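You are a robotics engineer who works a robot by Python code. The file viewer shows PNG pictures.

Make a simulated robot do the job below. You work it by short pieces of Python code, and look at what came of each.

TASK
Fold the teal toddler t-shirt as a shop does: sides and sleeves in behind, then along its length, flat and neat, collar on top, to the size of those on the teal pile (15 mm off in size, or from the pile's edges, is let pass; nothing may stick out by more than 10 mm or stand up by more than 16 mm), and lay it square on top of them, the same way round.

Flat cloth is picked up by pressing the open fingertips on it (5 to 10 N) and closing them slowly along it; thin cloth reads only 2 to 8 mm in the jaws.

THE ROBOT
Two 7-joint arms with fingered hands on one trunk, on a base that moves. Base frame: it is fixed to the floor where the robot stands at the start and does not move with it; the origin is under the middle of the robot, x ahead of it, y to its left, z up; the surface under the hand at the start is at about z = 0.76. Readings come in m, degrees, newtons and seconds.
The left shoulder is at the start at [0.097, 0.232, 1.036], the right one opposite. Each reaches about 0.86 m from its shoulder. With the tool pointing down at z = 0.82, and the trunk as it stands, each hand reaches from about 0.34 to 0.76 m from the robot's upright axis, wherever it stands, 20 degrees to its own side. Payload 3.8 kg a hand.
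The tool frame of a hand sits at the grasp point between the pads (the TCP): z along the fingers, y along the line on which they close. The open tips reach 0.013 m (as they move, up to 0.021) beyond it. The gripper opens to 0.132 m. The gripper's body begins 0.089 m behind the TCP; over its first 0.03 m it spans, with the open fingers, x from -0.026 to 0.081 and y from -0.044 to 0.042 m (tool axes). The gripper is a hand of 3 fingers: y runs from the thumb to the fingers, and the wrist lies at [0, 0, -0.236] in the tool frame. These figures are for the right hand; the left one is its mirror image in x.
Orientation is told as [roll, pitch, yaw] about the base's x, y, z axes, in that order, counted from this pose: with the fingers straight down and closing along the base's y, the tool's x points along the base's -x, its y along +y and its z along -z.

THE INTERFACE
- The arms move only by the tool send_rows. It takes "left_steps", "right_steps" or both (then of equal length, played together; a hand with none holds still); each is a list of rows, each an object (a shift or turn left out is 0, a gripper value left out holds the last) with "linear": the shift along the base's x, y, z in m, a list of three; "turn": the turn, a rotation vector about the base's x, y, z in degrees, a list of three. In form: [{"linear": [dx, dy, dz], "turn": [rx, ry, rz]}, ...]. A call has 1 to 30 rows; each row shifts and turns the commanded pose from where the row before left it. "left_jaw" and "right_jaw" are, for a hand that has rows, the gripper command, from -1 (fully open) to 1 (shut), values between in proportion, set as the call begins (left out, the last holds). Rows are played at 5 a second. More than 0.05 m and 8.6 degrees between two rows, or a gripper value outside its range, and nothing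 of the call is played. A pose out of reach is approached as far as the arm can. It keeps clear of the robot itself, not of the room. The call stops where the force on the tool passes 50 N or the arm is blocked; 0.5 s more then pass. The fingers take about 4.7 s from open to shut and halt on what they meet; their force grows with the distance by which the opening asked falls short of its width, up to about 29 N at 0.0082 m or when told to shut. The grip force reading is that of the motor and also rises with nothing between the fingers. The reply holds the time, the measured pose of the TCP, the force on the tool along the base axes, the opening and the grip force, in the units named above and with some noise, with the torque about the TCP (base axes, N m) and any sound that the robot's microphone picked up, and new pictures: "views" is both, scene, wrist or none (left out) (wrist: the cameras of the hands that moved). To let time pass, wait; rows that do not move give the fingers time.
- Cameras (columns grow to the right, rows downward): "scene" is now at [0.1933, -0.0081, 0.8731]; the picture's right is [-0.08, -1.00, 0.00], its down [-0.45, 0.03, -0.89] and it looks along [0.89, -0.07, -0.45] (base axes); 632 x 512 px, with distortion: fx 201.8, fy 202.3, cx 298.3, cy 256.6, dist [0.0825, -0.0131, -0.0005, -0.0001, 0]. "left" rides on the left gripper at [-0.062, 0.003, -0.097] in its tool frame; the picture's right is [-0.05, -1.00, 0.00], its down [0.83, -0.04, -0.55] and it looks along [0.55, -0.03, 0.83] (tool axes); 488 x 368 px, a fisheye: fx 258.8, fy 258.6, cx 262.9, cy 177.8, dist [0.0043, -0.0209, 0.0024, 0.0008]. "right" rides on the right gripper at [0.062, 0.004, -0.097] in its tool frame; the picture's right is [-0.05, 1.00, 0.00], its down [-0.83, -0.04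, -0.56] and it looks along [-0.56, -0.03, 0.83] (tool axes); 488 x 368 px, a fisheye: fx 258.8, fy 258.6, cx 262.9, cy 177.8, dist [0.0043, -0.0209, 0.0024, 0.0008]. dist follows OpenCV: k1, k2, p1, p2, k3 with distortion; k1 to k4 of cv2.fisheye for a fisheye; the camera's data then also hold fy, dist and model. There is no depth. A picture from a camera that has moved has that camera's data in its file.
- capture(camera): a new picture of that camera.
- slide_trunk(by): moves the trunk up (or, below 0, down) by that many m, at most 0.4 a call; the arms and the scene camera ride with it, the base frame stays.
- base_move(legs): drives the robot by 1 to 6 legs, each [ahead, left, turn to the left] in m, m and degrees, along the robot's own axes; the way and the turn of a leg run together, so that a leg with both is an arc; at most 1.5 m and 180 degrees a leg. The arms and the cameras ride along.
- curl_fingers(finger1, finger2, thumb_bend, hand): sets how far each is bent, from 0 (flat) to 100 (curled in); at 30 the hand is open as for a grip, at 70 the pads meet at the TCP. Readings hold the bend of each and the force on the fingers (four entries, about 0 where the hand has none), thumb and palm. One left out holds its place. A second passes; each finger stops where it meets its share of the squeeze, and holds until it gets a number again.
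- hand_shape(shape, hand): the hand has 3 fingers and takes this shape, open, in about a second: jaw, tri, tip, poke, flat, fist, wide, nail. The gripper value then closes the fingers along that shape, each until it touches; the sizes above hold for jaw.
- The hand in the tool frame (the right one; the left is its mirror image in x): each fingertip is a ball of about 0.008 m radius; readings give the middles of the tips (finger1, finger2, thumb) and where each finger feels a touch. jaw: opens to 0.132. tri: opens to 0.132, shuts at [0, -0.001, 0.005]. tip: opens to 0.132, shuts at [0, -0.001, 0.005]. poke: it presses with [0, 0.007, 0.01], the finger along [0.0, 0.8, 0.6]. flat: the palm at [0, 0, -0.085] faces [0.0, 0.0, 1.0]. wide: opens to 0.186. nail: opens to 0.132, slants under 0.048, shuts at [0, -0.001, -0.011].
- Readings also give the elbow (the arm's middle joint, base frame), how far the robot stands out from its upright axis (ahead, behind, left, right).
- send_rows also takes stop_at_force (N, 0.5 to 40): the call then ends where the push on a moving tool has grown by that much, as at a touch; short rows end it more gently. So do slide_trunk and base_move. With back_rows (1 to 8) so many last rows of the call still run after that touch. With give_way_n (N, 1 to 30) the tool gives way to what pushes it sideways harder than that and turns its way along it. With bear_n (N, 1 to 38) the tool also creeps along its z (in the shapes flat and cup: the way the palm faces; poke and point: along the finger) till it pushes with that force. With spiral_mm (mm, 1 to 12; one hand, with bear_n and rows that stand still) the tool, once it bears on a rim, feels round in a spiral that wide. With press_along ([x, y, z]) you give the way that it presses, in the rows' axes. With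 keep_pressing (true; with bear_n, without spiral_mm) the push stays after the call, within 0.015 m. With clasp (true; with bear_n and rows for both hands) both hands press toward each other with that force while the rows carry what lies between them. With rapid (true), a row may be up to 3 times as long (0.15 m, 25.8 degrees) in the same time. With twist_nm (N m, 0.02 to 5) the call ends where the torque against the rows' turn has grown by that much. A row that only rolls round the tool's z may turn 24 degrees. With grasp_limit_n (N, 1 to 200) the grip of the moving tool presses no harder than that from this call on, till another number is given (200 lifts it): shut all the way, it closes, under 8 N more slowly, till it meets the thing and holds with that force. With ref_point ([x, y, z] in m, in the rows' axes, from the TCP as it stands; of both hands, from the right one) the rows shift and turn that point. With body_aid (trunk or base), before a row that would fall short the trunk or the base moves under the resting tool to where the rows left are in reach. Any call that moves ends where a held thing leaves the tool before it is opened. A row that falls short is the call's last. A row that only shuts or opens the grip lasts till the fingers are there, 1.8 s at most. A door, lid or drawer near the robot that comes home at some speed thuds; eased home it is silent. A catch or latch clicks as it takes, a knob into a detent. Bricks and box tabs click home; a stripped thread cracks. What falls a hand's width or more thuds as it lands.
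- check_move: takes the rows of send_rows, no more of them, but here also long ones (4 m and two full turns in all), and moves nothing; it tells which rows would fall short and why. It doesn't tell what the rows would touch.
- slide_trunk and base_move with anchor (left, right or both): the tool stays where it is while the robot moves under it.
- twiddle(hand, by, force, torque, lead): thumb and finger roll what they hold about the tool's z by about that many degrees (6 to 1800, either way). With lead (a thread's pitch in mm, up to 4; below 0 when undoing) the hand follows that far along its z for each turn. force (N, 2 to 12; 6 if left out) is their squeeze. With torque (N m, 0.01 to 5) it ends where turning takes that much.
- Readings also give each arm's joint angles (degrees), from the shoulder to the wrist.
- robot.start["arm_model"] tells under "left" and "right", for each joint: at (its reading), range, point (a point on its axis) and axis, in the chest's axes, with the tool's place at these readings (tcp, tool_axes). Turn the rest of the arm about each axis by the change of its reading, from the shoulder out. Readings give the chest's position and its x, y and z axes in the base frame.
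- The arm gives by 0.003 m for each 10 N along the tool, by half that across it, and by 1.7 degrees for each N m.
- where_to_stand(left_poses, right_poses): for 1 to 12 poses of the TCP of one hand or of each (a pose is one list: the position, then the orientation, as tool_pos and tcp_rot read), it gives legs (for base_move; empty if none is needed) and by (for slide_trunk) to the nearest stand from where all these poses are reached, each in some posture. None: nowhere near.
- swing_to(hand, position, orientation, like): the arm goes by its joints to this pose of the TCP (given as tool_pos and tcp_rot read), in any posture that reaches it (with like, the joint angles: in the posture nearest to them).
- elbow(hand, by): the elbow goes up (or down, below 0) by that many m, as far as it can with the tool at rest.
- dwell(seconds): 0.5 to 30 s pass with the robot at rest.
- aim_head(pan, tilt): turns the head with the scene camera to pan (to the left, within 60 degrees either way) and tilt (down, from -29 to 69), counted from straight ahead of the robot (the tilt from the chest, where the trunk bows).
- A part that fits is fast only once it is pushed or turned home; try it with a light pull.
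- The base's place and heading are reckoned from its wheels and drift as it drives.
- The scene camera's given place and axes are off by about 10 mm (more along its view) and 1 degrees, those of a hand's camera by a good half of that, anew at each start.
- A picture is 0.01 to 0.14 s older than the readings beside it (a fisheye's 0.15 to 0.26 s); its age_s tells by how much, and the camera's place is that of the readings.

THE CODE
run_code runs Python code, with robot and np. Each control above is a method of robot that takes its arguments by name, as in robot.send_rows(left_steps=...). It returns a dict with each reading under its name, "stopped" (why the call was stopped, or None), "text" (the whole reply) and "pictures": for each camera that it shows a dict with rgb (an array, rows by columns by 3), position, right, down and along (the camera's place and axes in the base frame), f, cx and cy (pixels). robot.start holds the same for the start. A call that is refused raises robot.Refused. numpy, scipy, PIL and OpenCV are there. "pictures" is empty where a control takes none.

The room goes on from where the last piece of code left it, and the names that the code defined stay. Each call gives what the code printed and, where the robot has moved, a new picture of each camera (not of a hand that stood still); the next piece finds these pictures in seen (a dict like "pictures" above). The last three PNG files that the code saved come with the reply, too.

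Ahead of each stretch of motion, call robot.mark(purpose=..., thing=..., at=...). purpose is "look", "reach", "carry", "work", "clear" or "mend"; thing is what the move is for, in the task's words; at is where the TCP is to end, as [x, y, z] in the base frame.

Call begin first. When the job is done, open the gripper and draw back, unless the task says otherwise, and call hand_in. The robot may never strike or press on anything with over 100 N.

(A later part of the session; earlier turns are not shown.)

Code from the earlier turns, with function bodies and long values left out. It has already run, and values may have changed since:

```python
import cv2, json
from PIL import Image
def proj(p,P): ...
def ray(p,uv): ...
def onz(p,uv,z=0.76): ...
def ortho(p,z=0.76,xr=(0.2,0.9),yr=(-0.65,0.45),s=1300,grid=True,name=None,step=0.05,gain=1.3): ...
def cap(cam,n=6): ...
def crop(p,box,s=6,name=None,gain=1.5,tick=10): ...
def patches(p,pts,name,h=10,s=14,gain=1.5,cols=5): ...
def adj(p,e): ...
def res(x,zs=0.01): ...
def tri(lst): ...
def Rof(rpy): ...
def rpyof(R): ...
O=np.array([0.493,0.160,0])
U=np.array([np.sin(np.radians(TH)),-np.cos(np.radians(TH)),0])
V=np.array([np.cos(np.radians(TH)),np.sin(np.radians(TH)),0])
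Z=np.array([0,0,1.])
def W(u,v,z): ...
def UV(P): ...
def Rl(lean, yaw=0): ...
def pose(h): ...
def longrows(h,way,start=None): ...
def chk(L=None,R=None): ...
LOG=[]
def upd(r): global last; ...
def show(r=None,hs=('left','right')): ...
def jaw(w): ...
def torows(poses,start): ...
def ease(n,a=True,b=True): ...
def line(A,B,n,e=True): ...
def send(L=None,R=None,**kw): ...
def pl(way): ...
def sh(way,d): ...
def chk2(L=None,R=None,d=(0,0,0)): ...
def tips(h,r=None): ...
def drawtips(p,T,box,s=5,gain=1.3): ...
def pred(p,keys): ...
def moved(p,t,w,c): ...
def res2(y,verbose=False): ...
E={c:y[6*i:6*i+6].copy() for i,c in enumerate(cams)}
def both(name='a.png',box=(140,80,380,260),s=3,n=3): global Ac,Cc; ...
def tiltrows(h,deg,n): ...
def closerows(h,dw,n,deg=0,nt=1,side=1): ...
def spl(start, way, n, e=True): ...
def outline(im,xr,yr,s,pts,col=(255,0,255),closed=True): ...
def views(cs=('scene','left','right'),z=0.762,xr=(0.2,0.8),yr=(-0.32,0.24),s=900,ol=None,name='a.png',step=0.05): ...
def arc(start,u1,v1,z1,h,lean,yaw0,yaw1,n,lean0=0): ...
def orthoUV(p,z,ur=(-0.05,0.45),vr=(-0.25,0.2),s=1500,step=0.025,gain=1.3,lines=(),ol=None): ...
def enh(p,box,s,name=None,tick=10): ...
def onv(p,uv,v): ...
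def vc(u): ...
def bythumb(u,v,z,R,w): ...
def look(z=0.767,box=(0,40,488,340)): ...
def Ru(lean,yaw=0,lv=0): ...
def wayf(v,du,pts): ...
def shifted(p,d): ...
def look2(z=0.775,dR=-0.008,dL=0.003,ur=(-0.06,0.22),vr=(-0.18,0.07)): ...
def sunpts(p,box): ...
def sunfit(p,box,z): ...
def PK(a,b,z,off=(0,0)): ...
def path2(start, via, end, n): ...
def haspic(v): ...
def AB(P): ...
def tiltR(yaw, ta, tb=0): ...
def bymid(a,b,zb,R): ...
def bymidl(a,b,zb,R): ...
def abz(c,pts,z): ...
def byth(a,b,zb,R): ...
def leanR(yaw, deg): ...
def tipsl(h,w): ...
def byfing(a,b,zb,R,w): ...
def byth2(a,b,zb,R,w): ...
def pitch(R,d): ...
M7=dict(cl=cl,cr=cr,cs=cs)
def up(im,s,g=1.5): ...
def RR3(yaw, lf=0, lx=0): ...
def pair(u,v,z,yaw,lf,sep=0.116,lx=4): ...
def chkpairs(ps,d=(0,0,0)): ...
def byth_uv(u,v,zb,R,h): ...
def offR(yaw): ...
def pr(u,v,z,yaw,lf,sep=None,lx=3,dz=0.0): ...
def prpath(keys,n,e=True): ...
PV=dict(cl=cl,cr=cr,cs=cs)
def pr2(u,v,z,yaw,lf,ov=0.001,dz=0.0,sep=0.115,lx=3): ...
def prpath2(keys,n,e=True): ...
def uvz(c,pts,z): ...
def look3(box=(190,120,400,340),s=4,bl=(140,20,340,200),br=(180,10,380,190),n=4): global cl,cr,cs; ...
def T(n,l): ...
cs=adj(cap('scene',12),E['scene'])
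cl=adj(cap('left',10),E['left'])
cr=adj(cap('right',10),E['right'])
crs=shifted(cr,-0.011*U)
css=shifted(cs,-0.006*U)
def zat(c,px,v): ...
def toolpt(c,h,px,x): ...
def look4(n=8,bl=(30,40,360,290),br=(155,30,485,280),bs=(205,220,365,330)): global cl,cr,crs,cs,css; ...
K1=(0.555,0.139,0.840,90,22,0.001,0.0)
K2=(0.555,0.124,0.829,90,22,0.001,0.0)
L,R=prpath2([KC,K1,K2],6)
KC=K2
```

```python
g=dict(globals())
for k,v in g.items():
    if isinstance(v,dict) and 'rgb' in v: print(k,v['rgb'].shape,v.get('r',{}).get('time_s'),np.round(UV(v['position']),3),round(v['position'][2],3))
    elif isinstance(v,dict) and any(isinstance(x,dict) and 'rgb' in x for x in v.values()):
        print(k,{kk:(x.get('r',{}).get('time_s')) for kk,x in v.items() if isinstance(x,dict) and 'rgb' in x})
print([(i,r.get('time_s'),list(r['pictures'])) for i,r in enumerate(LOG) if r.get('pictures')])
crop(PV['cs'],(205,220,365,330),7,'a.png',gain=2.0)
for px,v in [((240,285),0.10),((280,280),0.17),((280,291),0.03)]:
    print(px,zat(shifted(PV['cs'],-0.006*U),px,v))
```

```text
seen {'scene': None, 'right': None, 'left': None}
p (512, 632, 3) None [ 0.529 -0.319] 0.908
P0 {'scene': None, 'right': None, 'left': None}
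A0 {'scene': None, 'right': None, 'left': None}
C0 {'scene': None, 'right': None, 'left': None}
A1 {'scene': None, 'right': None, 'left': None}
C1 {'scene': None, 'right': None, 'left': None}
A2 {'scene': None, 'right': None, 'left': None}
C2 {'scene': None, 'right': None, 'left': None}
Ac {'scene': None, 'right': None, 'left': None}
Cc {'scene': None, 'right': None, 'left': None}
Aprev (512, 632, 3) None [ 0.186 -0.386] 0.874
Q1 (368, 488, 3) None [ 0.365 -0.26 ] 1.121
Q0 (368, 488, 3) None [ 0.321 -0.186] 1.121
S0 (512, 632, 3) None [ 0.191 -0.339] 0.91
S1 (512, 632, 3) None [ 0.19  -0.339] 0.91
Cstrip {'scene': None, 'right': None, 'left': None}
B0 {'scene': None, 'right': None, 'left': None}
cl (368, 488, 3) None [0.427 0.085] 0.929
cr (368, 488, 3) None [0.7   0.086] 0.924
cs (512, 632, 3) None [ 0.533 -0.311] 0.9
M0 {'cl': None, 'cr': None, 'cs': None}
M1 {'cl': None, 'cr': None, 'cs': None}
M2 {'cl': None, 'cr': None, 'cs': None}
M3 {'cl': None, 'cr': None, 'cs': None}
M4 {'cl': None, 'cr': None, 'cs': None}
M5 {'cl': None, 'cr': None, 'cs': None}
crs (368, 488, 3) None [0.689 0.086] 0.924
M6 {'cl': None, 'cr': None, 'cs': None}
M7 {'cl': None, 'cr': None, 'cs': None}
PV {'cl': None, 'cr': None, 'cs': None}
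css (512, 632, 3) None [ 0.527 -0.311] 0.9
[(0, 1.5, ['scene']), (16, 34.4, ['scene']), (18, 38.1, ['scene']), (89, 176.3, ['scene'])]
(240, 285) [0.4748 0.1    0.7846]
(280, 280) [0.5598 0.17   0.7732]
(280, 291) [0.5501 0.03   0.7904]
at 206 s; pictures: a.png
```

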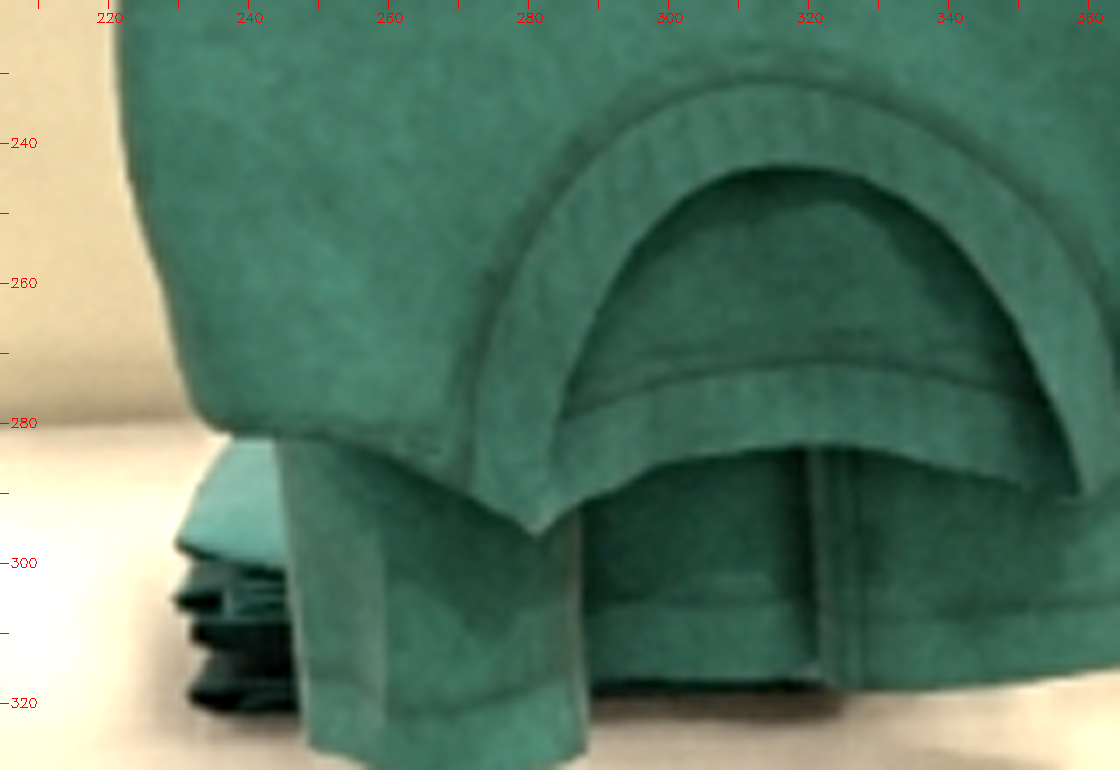

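```python
for nm in ['M5','M6','M7']:
    M=globals()[nm]; print(nm,[ (k,np.round(UV(M[k]['position']),3).tolist(),round(M[k]['position'][2],3)) for k in M])
ims=[crop(globals()[nm]['cs'],(160,230,440,350),4,gain=1.7,tick=20) for nm in ['M6','M7']]
Image.fromarray(np.vstack(ims)).save('a.png')
Image.fromarray(np.hstack([crop(M7[k],(0,0,488,368),1,gain=1.5,tick=0) for k in('cl','cr')])).resize((1464,552)).save('b.png')
```

```text
M5 [('cl', [-0.051, 0.034], np.float64(0.923)), ('cr', [0.069, -0.159], np.float64(0.919)), ('cs', [0.194, -0.331], np.float64(0.9))]
M6 [('cl', [-0.039, 0.044], np.float64(0.913)), ('cr', [0.079, -0.152], np.float64(0.889)), ('cs', [0.194, -0.331], np.float64(0.9))]
M7 [('cl', [-0.071, 0.048], np.float64(0.948)), ('cr', [0.058, -0.162], np.float64(0.944)), ('cs', [0.194, -0.331], np.float64(0.899))]
at 206 s; pictures: a.png, b.png
```

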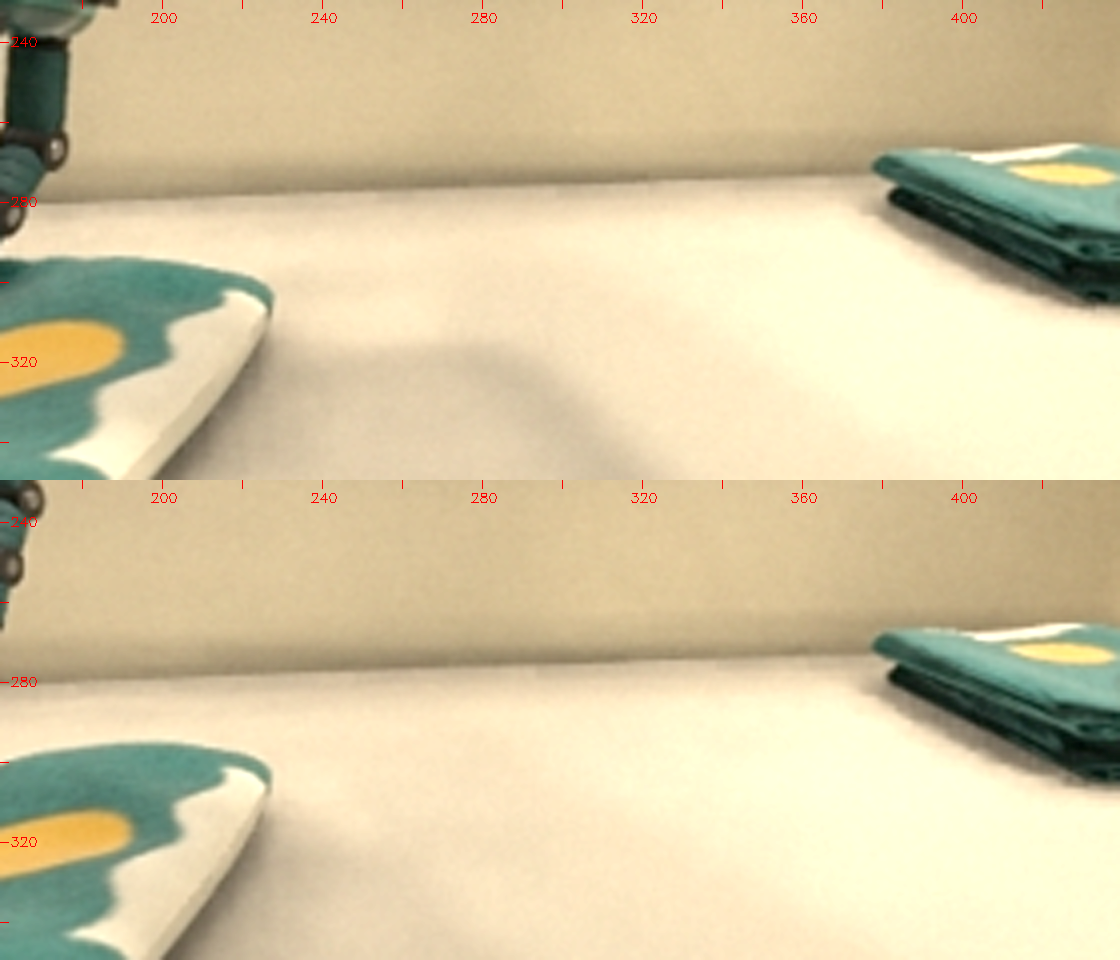

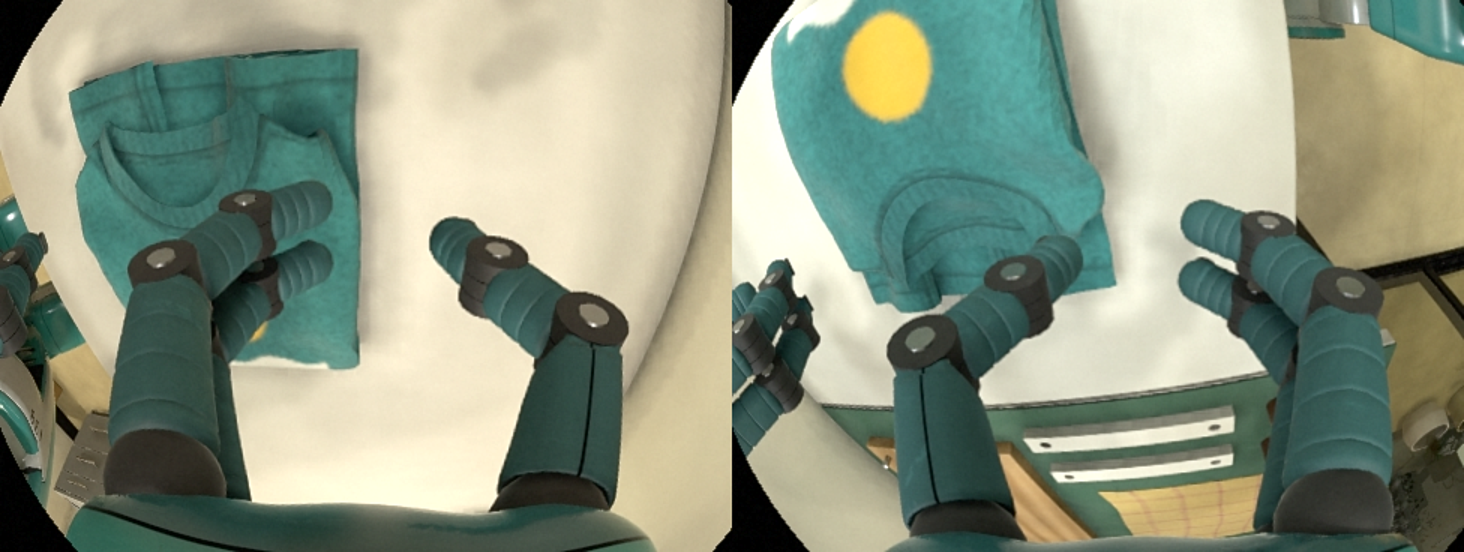

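```python
for n,l in [('cloud dip L',[(cl,(243,201)),(crs,(277,261))]),('cloud peak mid',[(cl,(259,227)),(crs,(261,243))]),('cloud dip R',[(cl,(243,252)),(crs,(279,218))]),
 ('cloud corner L',[(cl,(246,164)),(crs,(277,284))]),('cloud corner R',[(cl,(242,279)),(crs,(276,177))]),
 ('sun far',[(cl,(237,224)),(crs,(284,245))])]:
    T(n,l)
print('fold L',uvz(cl,[(288,118),(295,150),(296,190),(288,245)],0.812),'fold R',uvz(crs,[(212,125),(219,175),(227,220),(245,272)],0.812))
print('tipL',uvz(cl,[(11,214)],0.813),'ftips', np.round(UV(tips('left')),3), tips('left')[:,2],np.round(UV(tips('right')),3), tips('right')[:,2])
T('tipL',[(css,(260,286)),(cl,(11,214))])
```

```text
cloud dip L [0.5294 0.1243] 0.8231 [[1.7, 0.1], [1.4, -0.0]]
cloud peak mid [0.5517 0.1341] 0.8267 [[1.1, 0.1], [1.1, -0.1]]
cloud dip R [0.577 0.123] 0.8243 [[-0.9, -0.0], [-1.0, 0.0]]
cloud corner L [0.5008 0.1239] 0.8268 [[1.7, 0.1], [1.1, -0.0]]
cloud corner R [0.6101 0.1222] 0.8272 [[-0.1, -0.0], [-0.1, 0.0]]
sun far [0.549  0.1202] 0.8219 [[0.2, 0.0], [0.2, -0.0]]
fold L [[484.0, 152.0], [507.0, 160.0], [540.0, 166.0], [603.0, 169.0]] fold R [[627.0, 165.0], [591.0, 167.0], [548.0, 169.0], [476.0, 163.0]]
tipL [[514.0, -24.0]] ftips [[0.486 0.1  ]
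 [0.511 0.101]
 [0.499 0.156]] [0.81463302 0.81649256 0.83813406] [[0.635 0.102]
 [0.611 0.1  ]
 [0.624 0.157]] [0.81365474 0.81471955 0.8382282 ]
tipL [ 0.5155 -0.0227] 0.8157 [[-1.6, 1.0], [1.6, 4.1]]
at 206 s; pictures: none, as the robot has not moved
```

```python
robot.mark(purpose='work',thing='teal t-shirt',at=[float(a) for a in W(0.555,0.178,0.824)])
K1=(0.555,0.130,0.852,90,23,0.001,0.0)
K2=(0.555,0.155,0.861,90,24,0.001,0.0)
K3=(0.555,0.174,0.852,90,24,0.001,0.0)
K4=(0.555,0.177,0.834,90,24,0.001,0.0)
L,R=prpath2([KC,K1,K2,K3,K4],9)
r=send(L,R); KC=K4; show()
rows=[dict(linear=[0,0,0])]*8
r=upd(robot.send_rows(left_steps=rows,right_steps=rows,bear_n=8,press_along=[0,0,-1])); show()
look4(bl=(0,40,340,300),br=(150,30,488,290))
```

```text
t 208.1 stopped None
left [0.7103, -0.3211, 0.833] uv [0.4976 0.1763] [-23.9, 3.0, 95.1] F [-1.2, 1.2, 1.7] w 0.0465 g 0.1 
   ff [0.0, 0.0, 0.0, 0.0, 0.0, 0.0] tips [[-0.0121, 0.0312, 0.005], [0.0118, 0.0301, 0.0054], [0.0006, -0.0315, 0.0044]] 
   q [125.9, 45.8, -89.5, 78.1, -99.0, 69.4, 69.5] elb [0.4349, -0.082, 1.0851]
right [0.7217, -0.4464, 0.8338] uv [0.6234 0.1772] [-23.9, -3.1, 94.9] F [0.1, -0.5, 1.1] w 0.046 g 0.0 
   ff [0.0, 0.1, 0.0, 0.0, 0.0, 0.0] tips [[0.0123, 0.0296, 0.0053], [-0.0118, 0.0299, 0.0048], [0.0001, -0.0324, 0.0041]] 
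   q [114.3, 43.7, -69.4, 74.5, 71.9, -76.5, -127.1] elb [0.4358, -0.6949, 1.0301]
t 210.2 stopped None
left [0.7091, -0.3211, 0.8293] uv [0.4975 0.1751] [-23.8, 3.2, 95.0] F [-1.3, 1.1, 8.1] w 0.045 g 0.1 
   ff [0.0, 0.0, 0.0, 0.1, 0.0, 0.1] tips [[-0.0122, 0.0285, 0.0048], [0.0118, 0.0301, 0.0054], [0.0006, -0.0315, 0.0044]] 
   q [125.4, 45.8, -89.5, 78.1, -99.1, 69.0, 69.5] elb [0.4351, -0.0808, 1.083]
right [0.7215, -0.4466, 0.8298] uv [0.6236 0.1769] [-24.0, -3.3, 95.0] F [1.1, -0.5, 7.8] w 0.0455 g 0.1 
   ff [0.0, 0.0, 0.0, 0.0, 0.0, 0.0] tips [[0.0122, 0.0295, 0.0052], [-0.0115, 0.0288, 0.0052], [0.0001, -0.0324, 0.0041]] 
   q [113.8, 43.7, -69.4, 74.6, 71.5, -76.0, -127.0] elb [0.436, -0.6961, 1.0271]
at 210 s; pictures: scene, right, left, a.png, b.png, c.png
```

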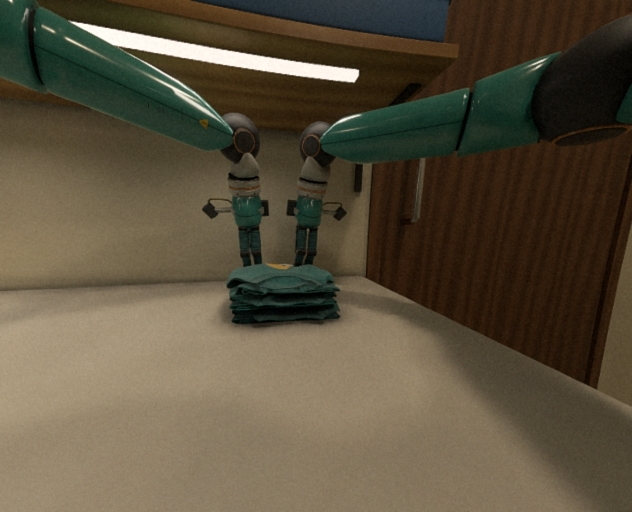

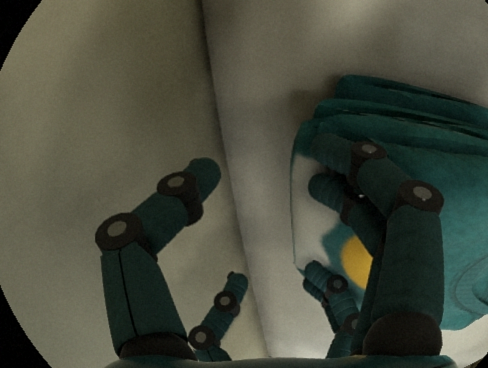

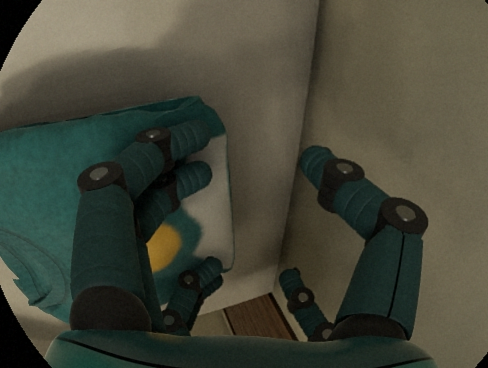

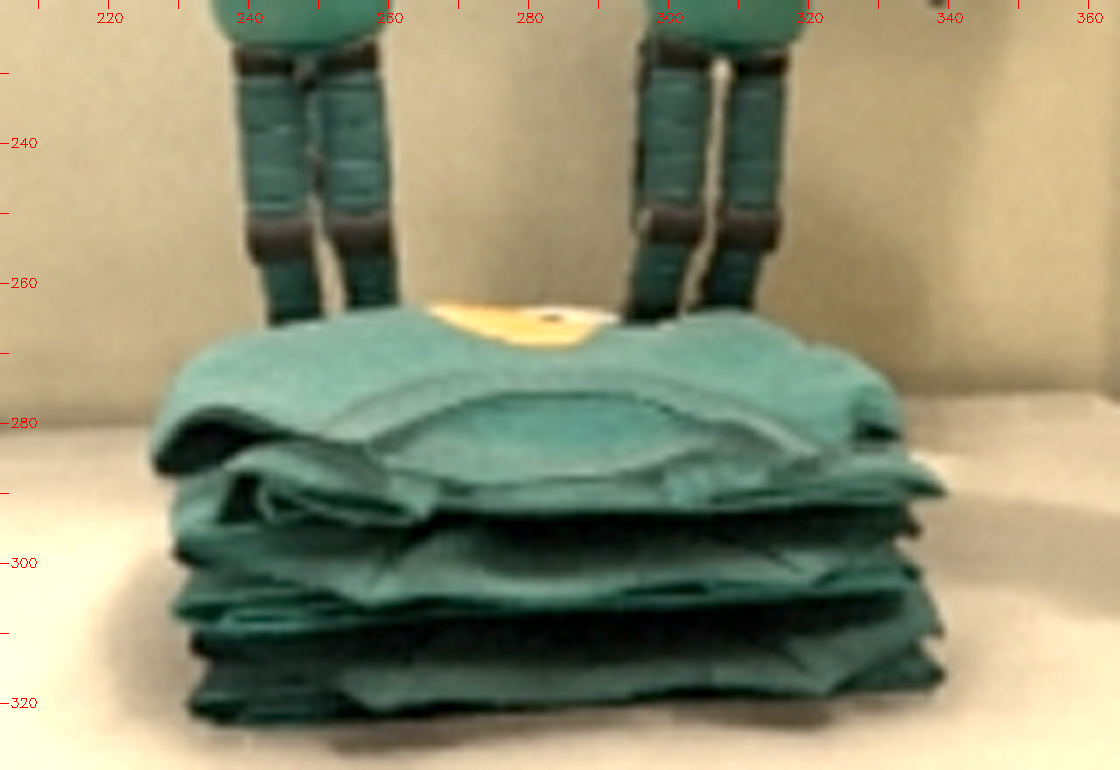

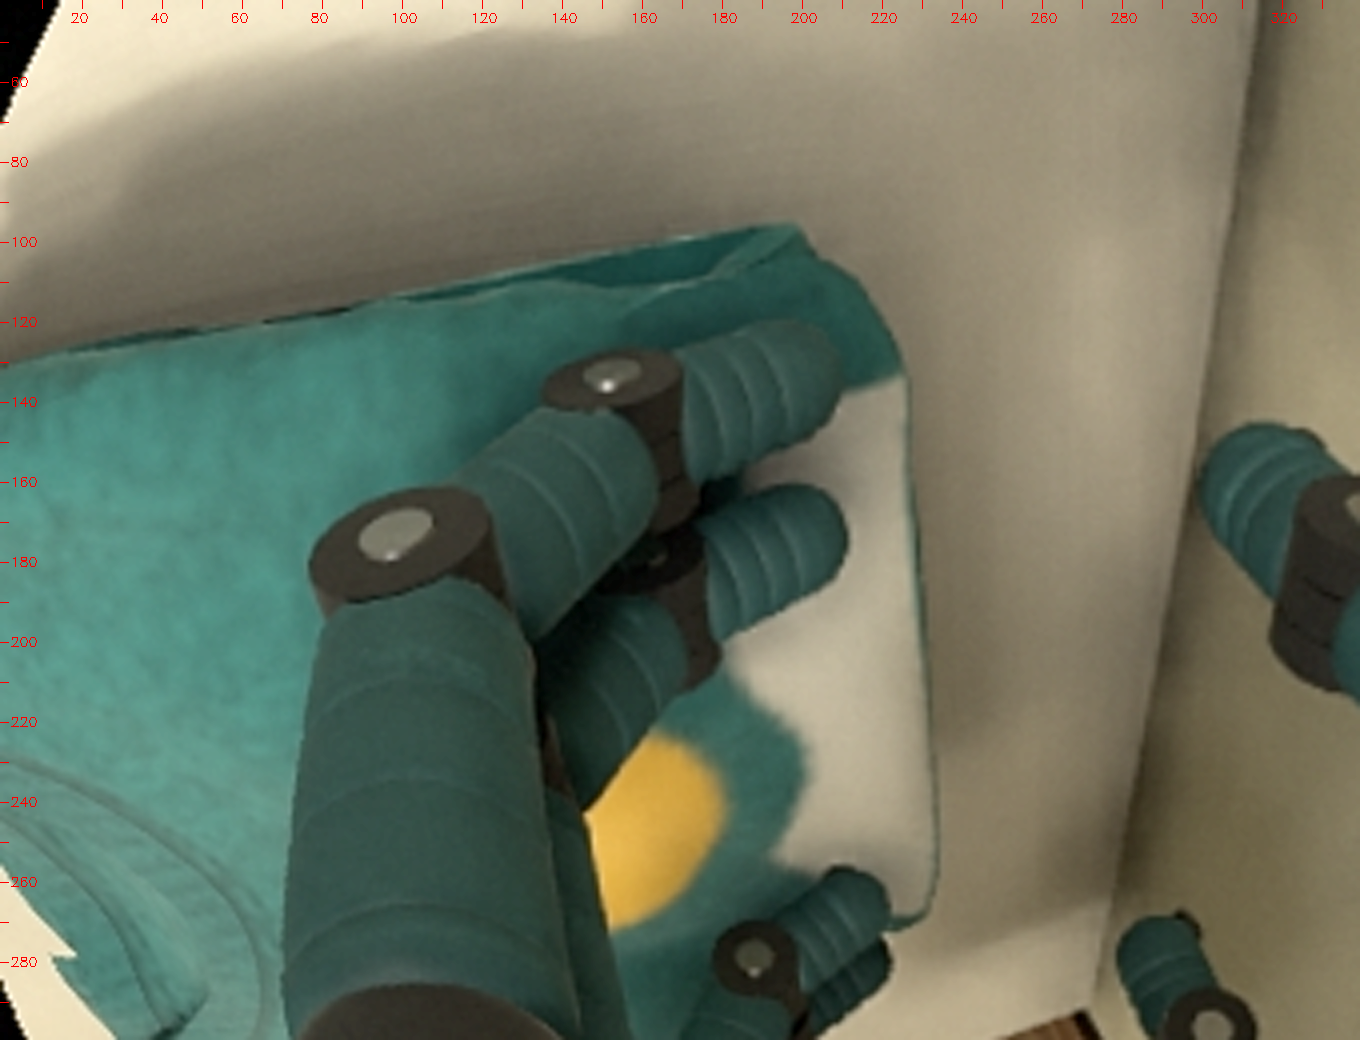

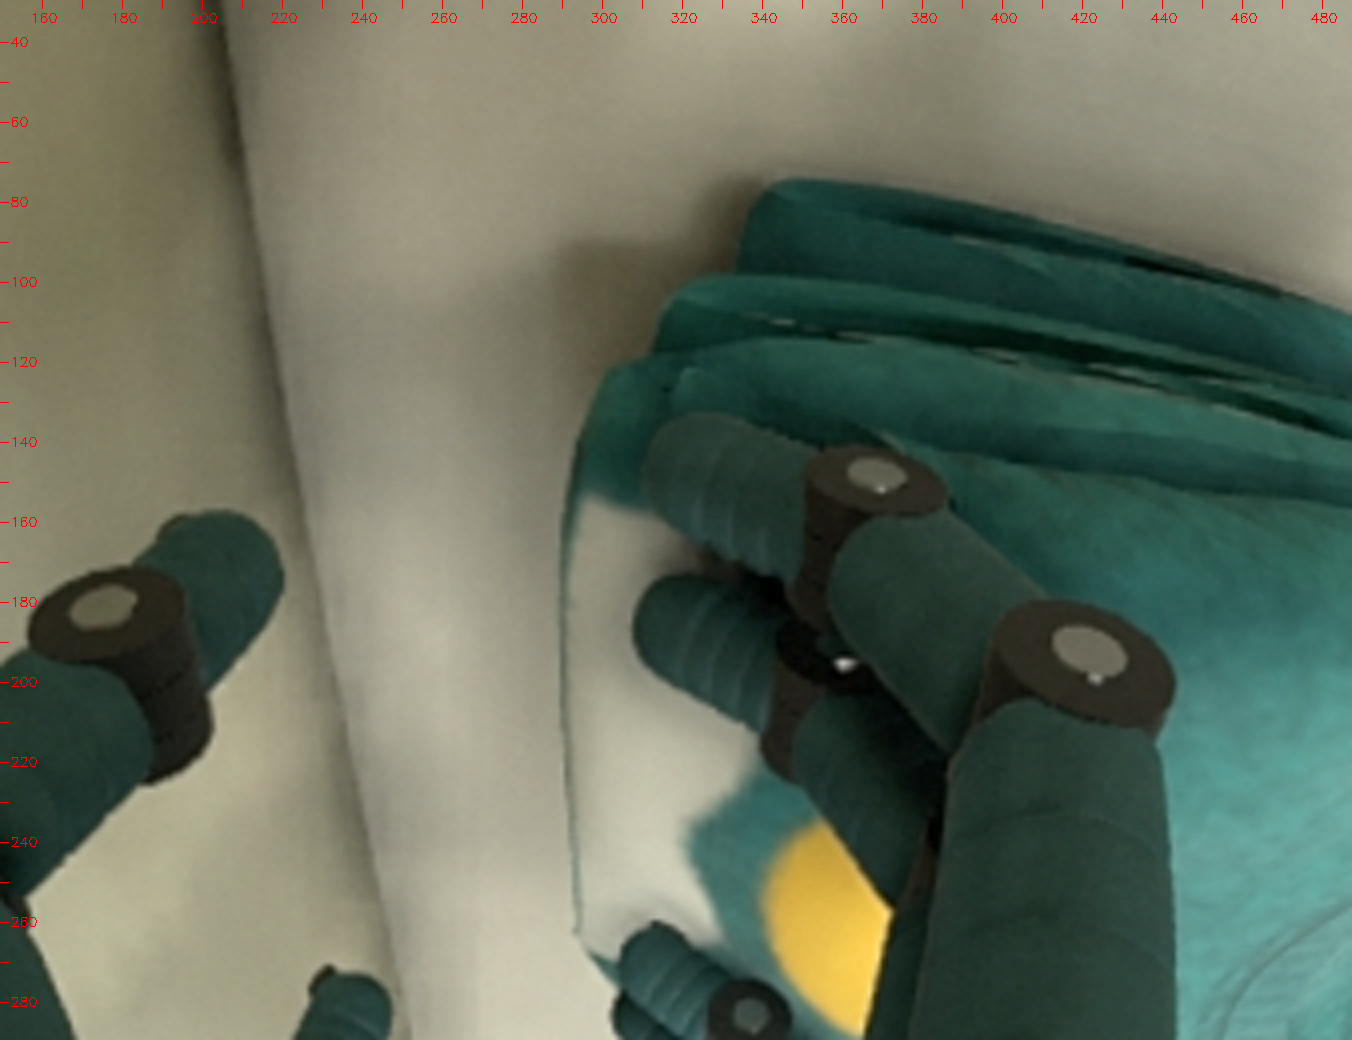

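```python
print('fold L',uvz(cl,[(204,103),(224,130),(229,180),(234,245)],0.803),'fold R',uvz(crs,[(303,122),(290,165),(290,220),(293,262)],0.803))
KC=(0.555,0.176,0.8295,90,24,0.001,0.0)
robot.mark(purpose='work',thing='teal t-shirt',at=[float(a) for a in W(0.555,0.10,0.83)])
K1=(0.555,0.172,0.852,90,24,0.001,0.0)
K2=(0.555,0.150,0.864,90,24,0.001,0.0)
K3=(0.555,0.118,0.866,90,24,0.001,0.0)
L,R=prpath2([KC,K1,K2,K3],7)
r=send(L,R); KC=K3; show()
look4(bl=(0,40,340,300),br=(150,30,488,290))
```

```text
fold L [[474.0, 158.0], [491.0, 169.0], [526.0, 172.0], [593.0, 175.0]] fold R [[631.0, 167.0], [601.0, 174.0], [554.0, 174.0], [502.0, 171.0]]
t 212.0 stopped None
left [0.6536, -0.326, 0.8622] uv [0.4977 0.1194] [-24.2, 2.8, 94.5] F [-0.3, 0.8, -0.4] w 0.0465 g 0.0 
   ff [0.0, 0.0, 0.0, 0.0, 0.0, 0.0] tips [[-0.0121, 0.0307, 0.0047], [0.0118, 0.0301, 0.0054], [0.0006, -0.0315, 0.0044]] 
   q [129.1, 51.3, -88.1, 93.6, -99.8, 74.1, 78.9] elb [0.4229, -0.0571, 1.1079]
right [0.6643, -0.4513, 0.8604] uv [0.6235 0.1195] [-24.2, -2.8, 94.4] F [0.2, 0.2, -0.3] w 0.0465 g 0.0 
   ff [0.0, 0.1, 0.1, 0.0, 0.0, 0.1] tips [[0.012, 0.0311, 0.0052], [-0.0122, 0.0309, 0.0048], [0.0001, -0.0324, 0.0041]] 
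   q [114.5, 50.4, -67.4, 91.9, 71.8, -82.6, -116.6] elb [0.4249, -0.7299, 1.043]
at 212 s; pictures: scene, right, left, a.png, b.png, c.png
```

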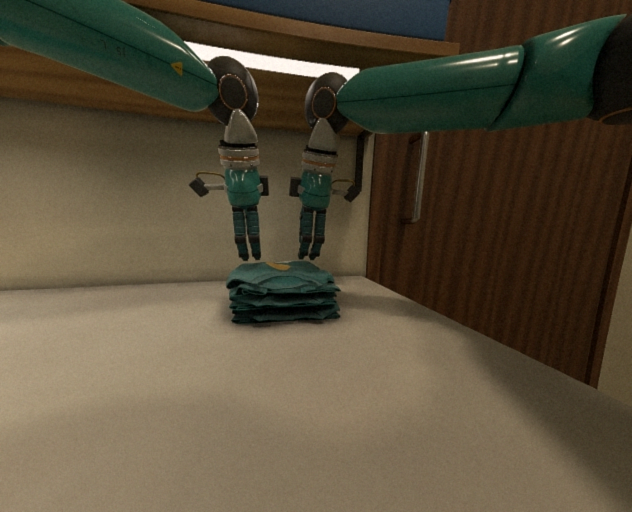

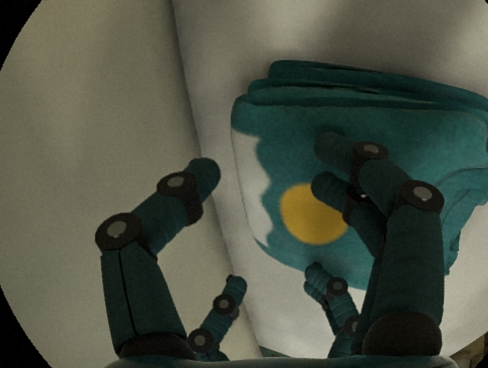

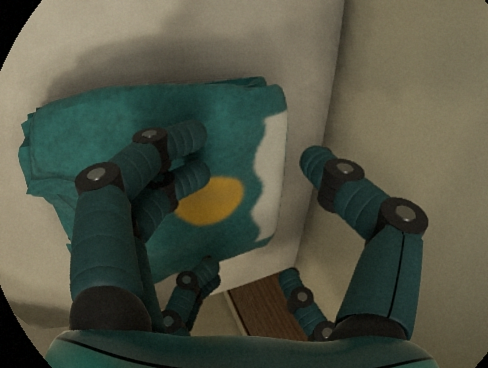

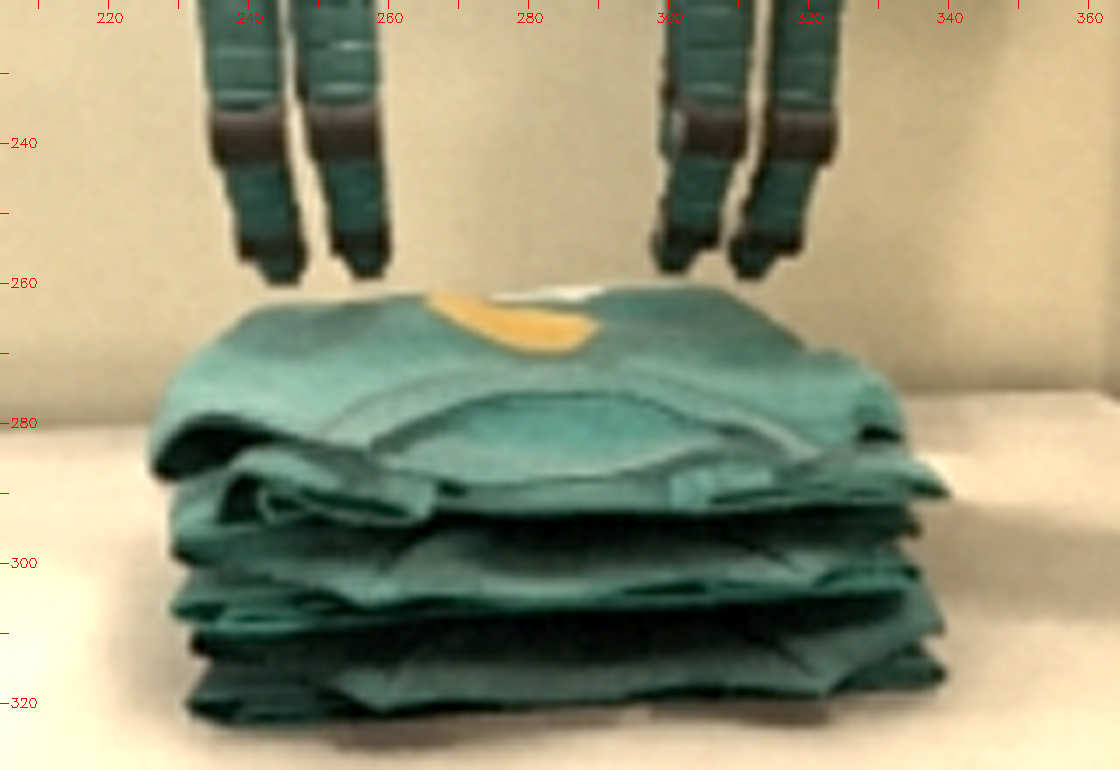

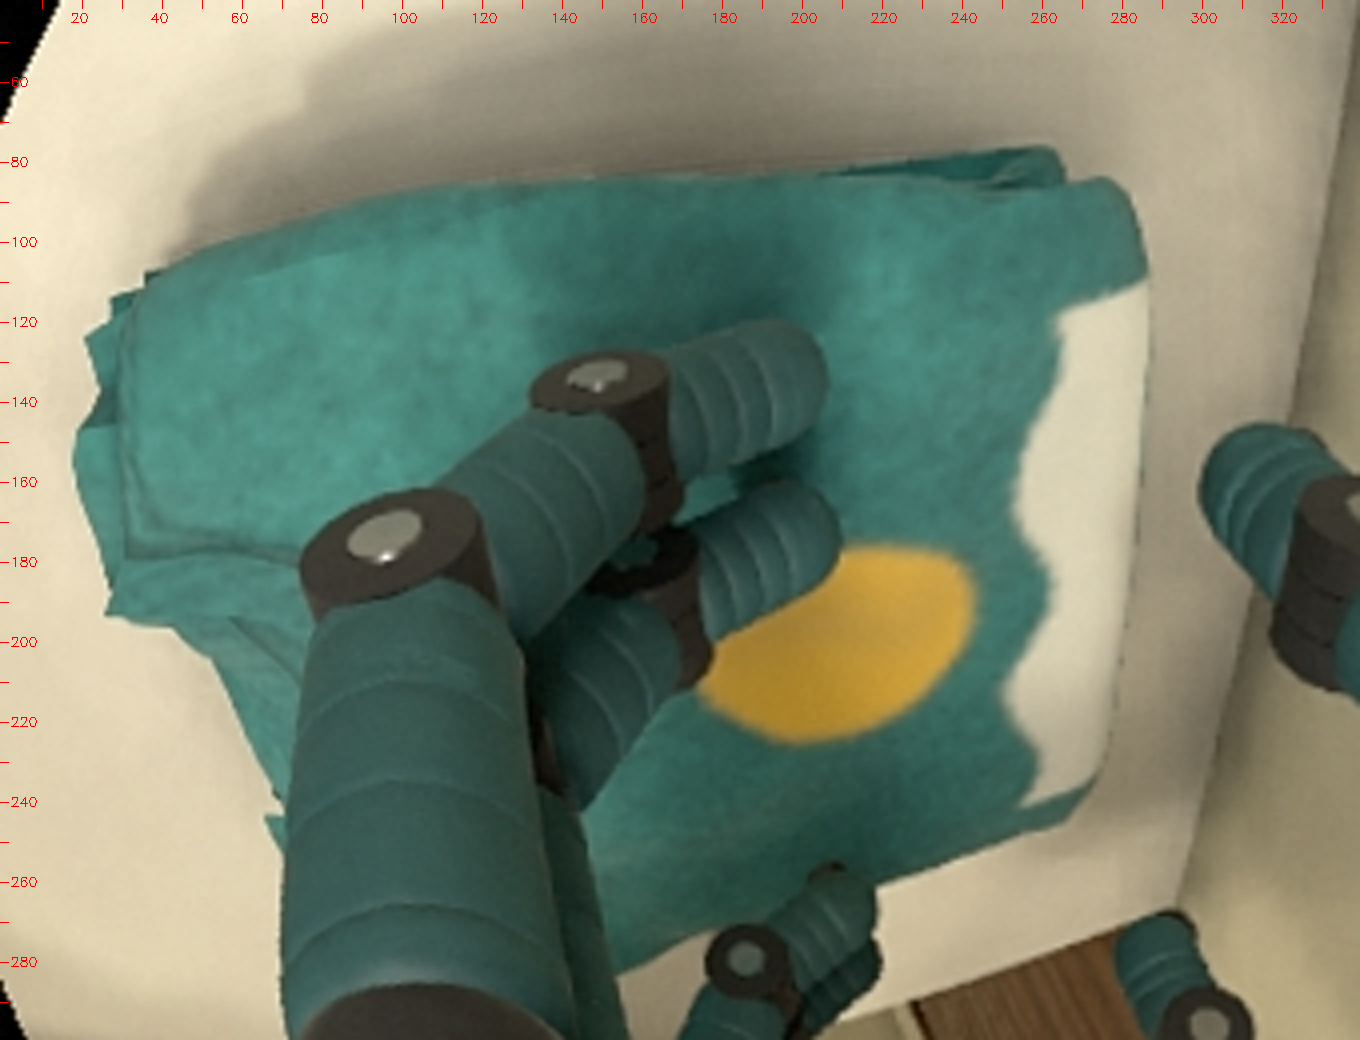

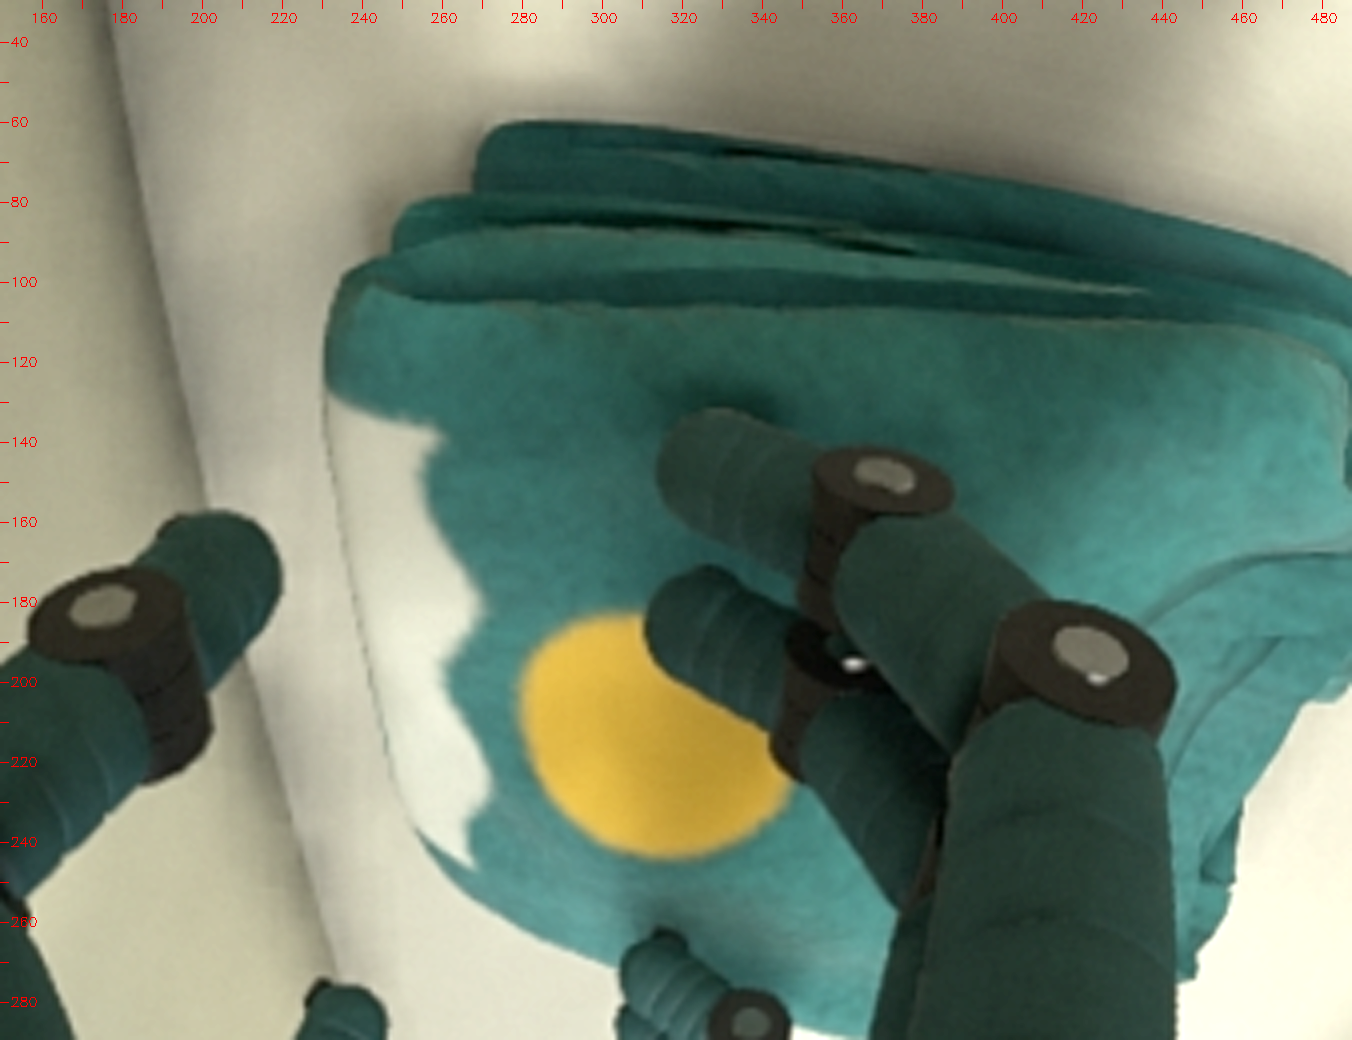

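```python
cs=adj(cap('scene',16),E['scene']); cl=adj(cap('left',16),E['left']); cr=adj(cap('right',16),E['right'])
crs=shifted(cr,-0.011*U); css=shifted(cs,-0.006*U)
N1=dict(cl=cl,crs=crs,css=css)
for n,l in [('cloud dip L',[(cl,(252,165)),(crs,(273,226))]),('cloud peak mid',[(cl,(263,187)),(crs,(260,198))]),('cloud dip R',[(cl,(250,214)),(crs,(271,181))]),
 ('cloud corner L',[(cl,(263,119)),(crs,(269,247))]),('cloud corner R',[(cl,(253,242)),(crs,(262,137))]),
 ('sun far',[(cl,(243.5,192)),(crs,(279,206))])]:
    T(n,l)
# sun outline: heights from left and right outlines
def edgepts(p,box):
    x0,y0,x1,y1=box; im=cv2.resize(p['rgb'][y0:y1,x0:x1],None,fx=4,fy=4,interpolation=cv2.INTER_CUBIC).astype(float)
    m=((im[...,0]-im[...,2])>30).astype(np.uint8)
    c=max(cv2.findContours(m,cv2.RETR_EXTERNAL,cv2.CHAIN_APPROX_NONE)[0],key=len)[:,0,:]
    return (c+0.5)/4-0.5+[x0,y0]
a=edgepts(cl,(165,165,250,232)); b=edgepts(crs,(272,175,355,250))
for z in (0.818,0.822,0.826,0.830):
    A=UV(onz(cl,a,z)); B=UV(onz(crs,b,z))
    print(z,'L u',A[:,0].min().round(4),A[:,0].max().round(4),'v',A[:,1].min().round(4),A[:,1].max().round(4),' R u',B[:,0].min().round(4),B[:,0].max().round(4),'v',B[:,1].min().round(4),B[:,1].max().round(4))
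for px,v in [((242,263.5),0.12),((255,262.5),0.11),((267,261),0.11),((300,260.5),0.13),((308,261),0.13),((322,269),0.05),((232,273),0.04),((238,279),0.005)]:
    print(px,zat(css,px,v))
print('fingertip bottoms',tips('left')[:2,2]-0.008,zat(css,(245,260.5),0.094),zat(css,(257,259.5),0.094),zat(css,(300,258.5),0.094),zat(css,(311,259.5),0.094))
Image.fromarray(np.hstack([orthoUV(cl,0.82,(0.45,0.67),(-0.05,0.21),3000,gain=1.7),orthoUV(crs,0.82,(0.45,0.67),(-0.05,0.21),3000,gain=1.7)])).save('a.png')
```

```text
cloud dip L [0.5283 0.1372] 0.8214 [[-0.6, -0.0], [-0.5, 0.0]]
cloud peak mid [0.5536 0.1486] 0.8182 [[-1.0, -0.1], [-1.0, 0.1]]
cloud dip R [0.576  0.1367] 0.8217 [[-1.2, -0.1], [-1.4, 0.1]]
cloud corner L [0.4948 0.1438] 0.8197 [[-0.9, -0.1], [-0.7, 0.1]]
cloud corner R [0.6116 0.1401] 0.8235 [[-1.2, -0.1], [-1.7, 0.1]]
sun far [0.5521 0.1316] 0.8204 [[-0.7, -0.0], [-0.7, 0.0]]
0.818 L u 0.5339 0.58 v 0.0788 0.1328  R u 0.514 0.578 v 0.0777 0.1314
0.822 L u 0.5309 0.5756 v 0.0787 0.1312  R u 0.5192 0.5812 v 0.0776 0.1297
0.826 L u 0.5279 0.5713 v 0.0787 0.1295  R u 0.5243 0.5844 v 0.0776 0.1281
0.83 L u 0.5249 0.567 v 0.0786 0.1279  R u 0.5294 0.5877 v 0.0775 0.1264
(242, 263.5) [0.4777 0.12   0.8257]
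(255, 262.5) [0.5046 0.11   0.8289]
(267, 261) [0.529  0.11   0.8315]
(300, 260.5) [0.6022 0.13   0.8277]
(308, 261) [0.6205 0.13   0.8262]
(322, 269) [0.6305 0.05   0.8238]
(232, 273) [0.4701 0.04   0.8237]
(238, 279) [0.4842 0.005  0.8216]
fingertip bottoms [0.83675746 0.83753291] [0.4865 0.094  0.836 ] [0.5095 0.094  0.8375] [0.596  0.094  0.8378] [0.6192 0.094  0.8352]
at 212 s; pictures: a.png
```

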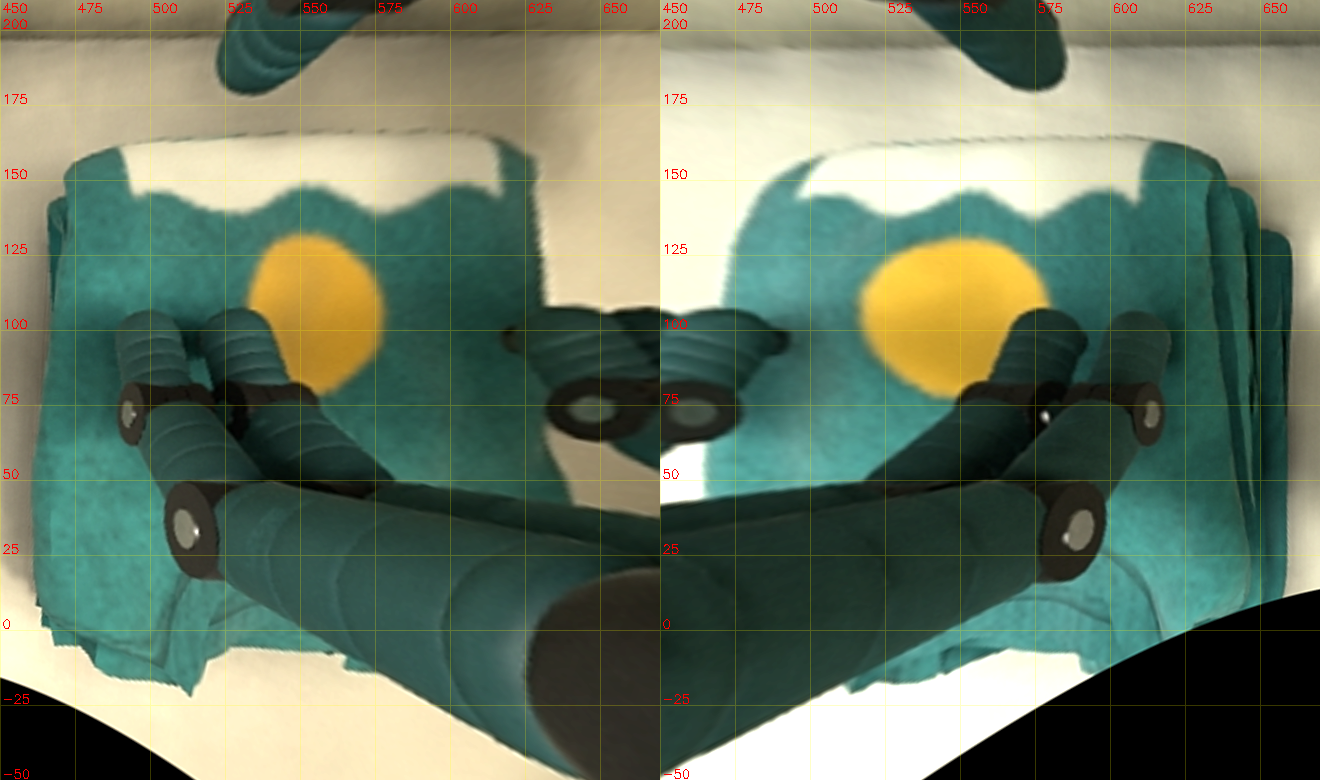

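```python
from scipy import ndimage as ndi
def capf(cam,n):
    ims=[]
    for i in range(n):
        p=robot.capture(camera=cam)['pictures'][cam]; ims.append(p['rgb'].astype(np.float32))
    q=dict(p); q['f32']=np.mean(ims,0); q['rgb']=np.clip(q['f32'],0,255).astype(np.uint8); return adj(q,E[cam])
def sweepmap(A,B,zs,ur=(0.46,0.65),vr=(-0.035,0.185),s=1000,win=6,dv=0.0):
    vs=vr[1]-np.arange(int((vr[1]-vr[0])*s))/s; us=ur[0]+np.arange(int((ur[1]-ur[0])*s))/s
    Vv,Uu=np.meshgrid(vs,us,indexing='ij'); out=[]
    gA=np.log(A['f32'].sum(2)+10); gB=np.log(B['f32'].sum(2)+10)
    def hp(g): 
        h=ndi.gaussian_filter(g,0.7)-ndi.gaussian_filter(g,3); return np.clip(h,-0.03,0.03).astype(np.float32)
    hA,hB=hp(gA),hp(gB)
    for z in zs:
        P=O+Uu[...,None]*U+Vv[...,None]*V+z*Z
        a=proj(A,P).astype(np.float32); b=proj(B,P+dv*V).astype(np.float32)
        a=cv2.remap(hA,a[...,0],a[...,1],cv2.INTER_LINEAR); b=cv2.remap(hB,b[...,0],b[...,1],cv2.INTER_LINEAR)
        G=lambda x:ndi.gaussian_filter(x,win)
        out.append((G(a*b)-G(a)*G(b))/np.sqrt(np.maximum((G(a*a)-G(a)**2)*(G(b*b)-G(b)**2),1e-14)))
    out=np.array(out); return us,vs,np.array(zs)[out.argmax(0)],out.max(0)
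A=capf('left',30); B=shifted(capf('right',30),-0.011*U)
zs=np.arange(0.795,0.842,0.0007)
us,vs,H,Q=sweepmap(A,B,zs,dv=-0.0012)
def showH(us,vs,H,Q,name,thr=0.35):
    im=cv2.applyColorMap(np.clip((H-0.795)/0.045*255,0,255).astype(np.uint8),cv2.COLORMAP_JET)[...,::-1].copy(); im[Q<thr]=60
    im=cv2.resize(im,None,fx=4,fy=4,interpolation=cv2.INTER_NEAREST)
    for i in range(10,len(vs),15):
        for j in range(10,len(us),15):
            if Q[i,j]>=thr: cv2.putText(im,f'{H[i,j]*1000:.0f}',(j*4-14,i*4+4),0,0.45,(0,0,0),1)
        cv2.putText(im,f'{vs[i]*1000:.0f}',(0,i*4+4),0,0.35,(255,255,255),1)
    for j in range(10,len(us),15): cv2.putText(im,f'{us[j]*1000:.0f}',(j*4-12,10),0,0.35,(255,255,255),1)
    Image.fromarray(im).save(name)
showH(us,vs,H,Q,'a.png')
```

```text
at 212 s; pictures: a.png
```

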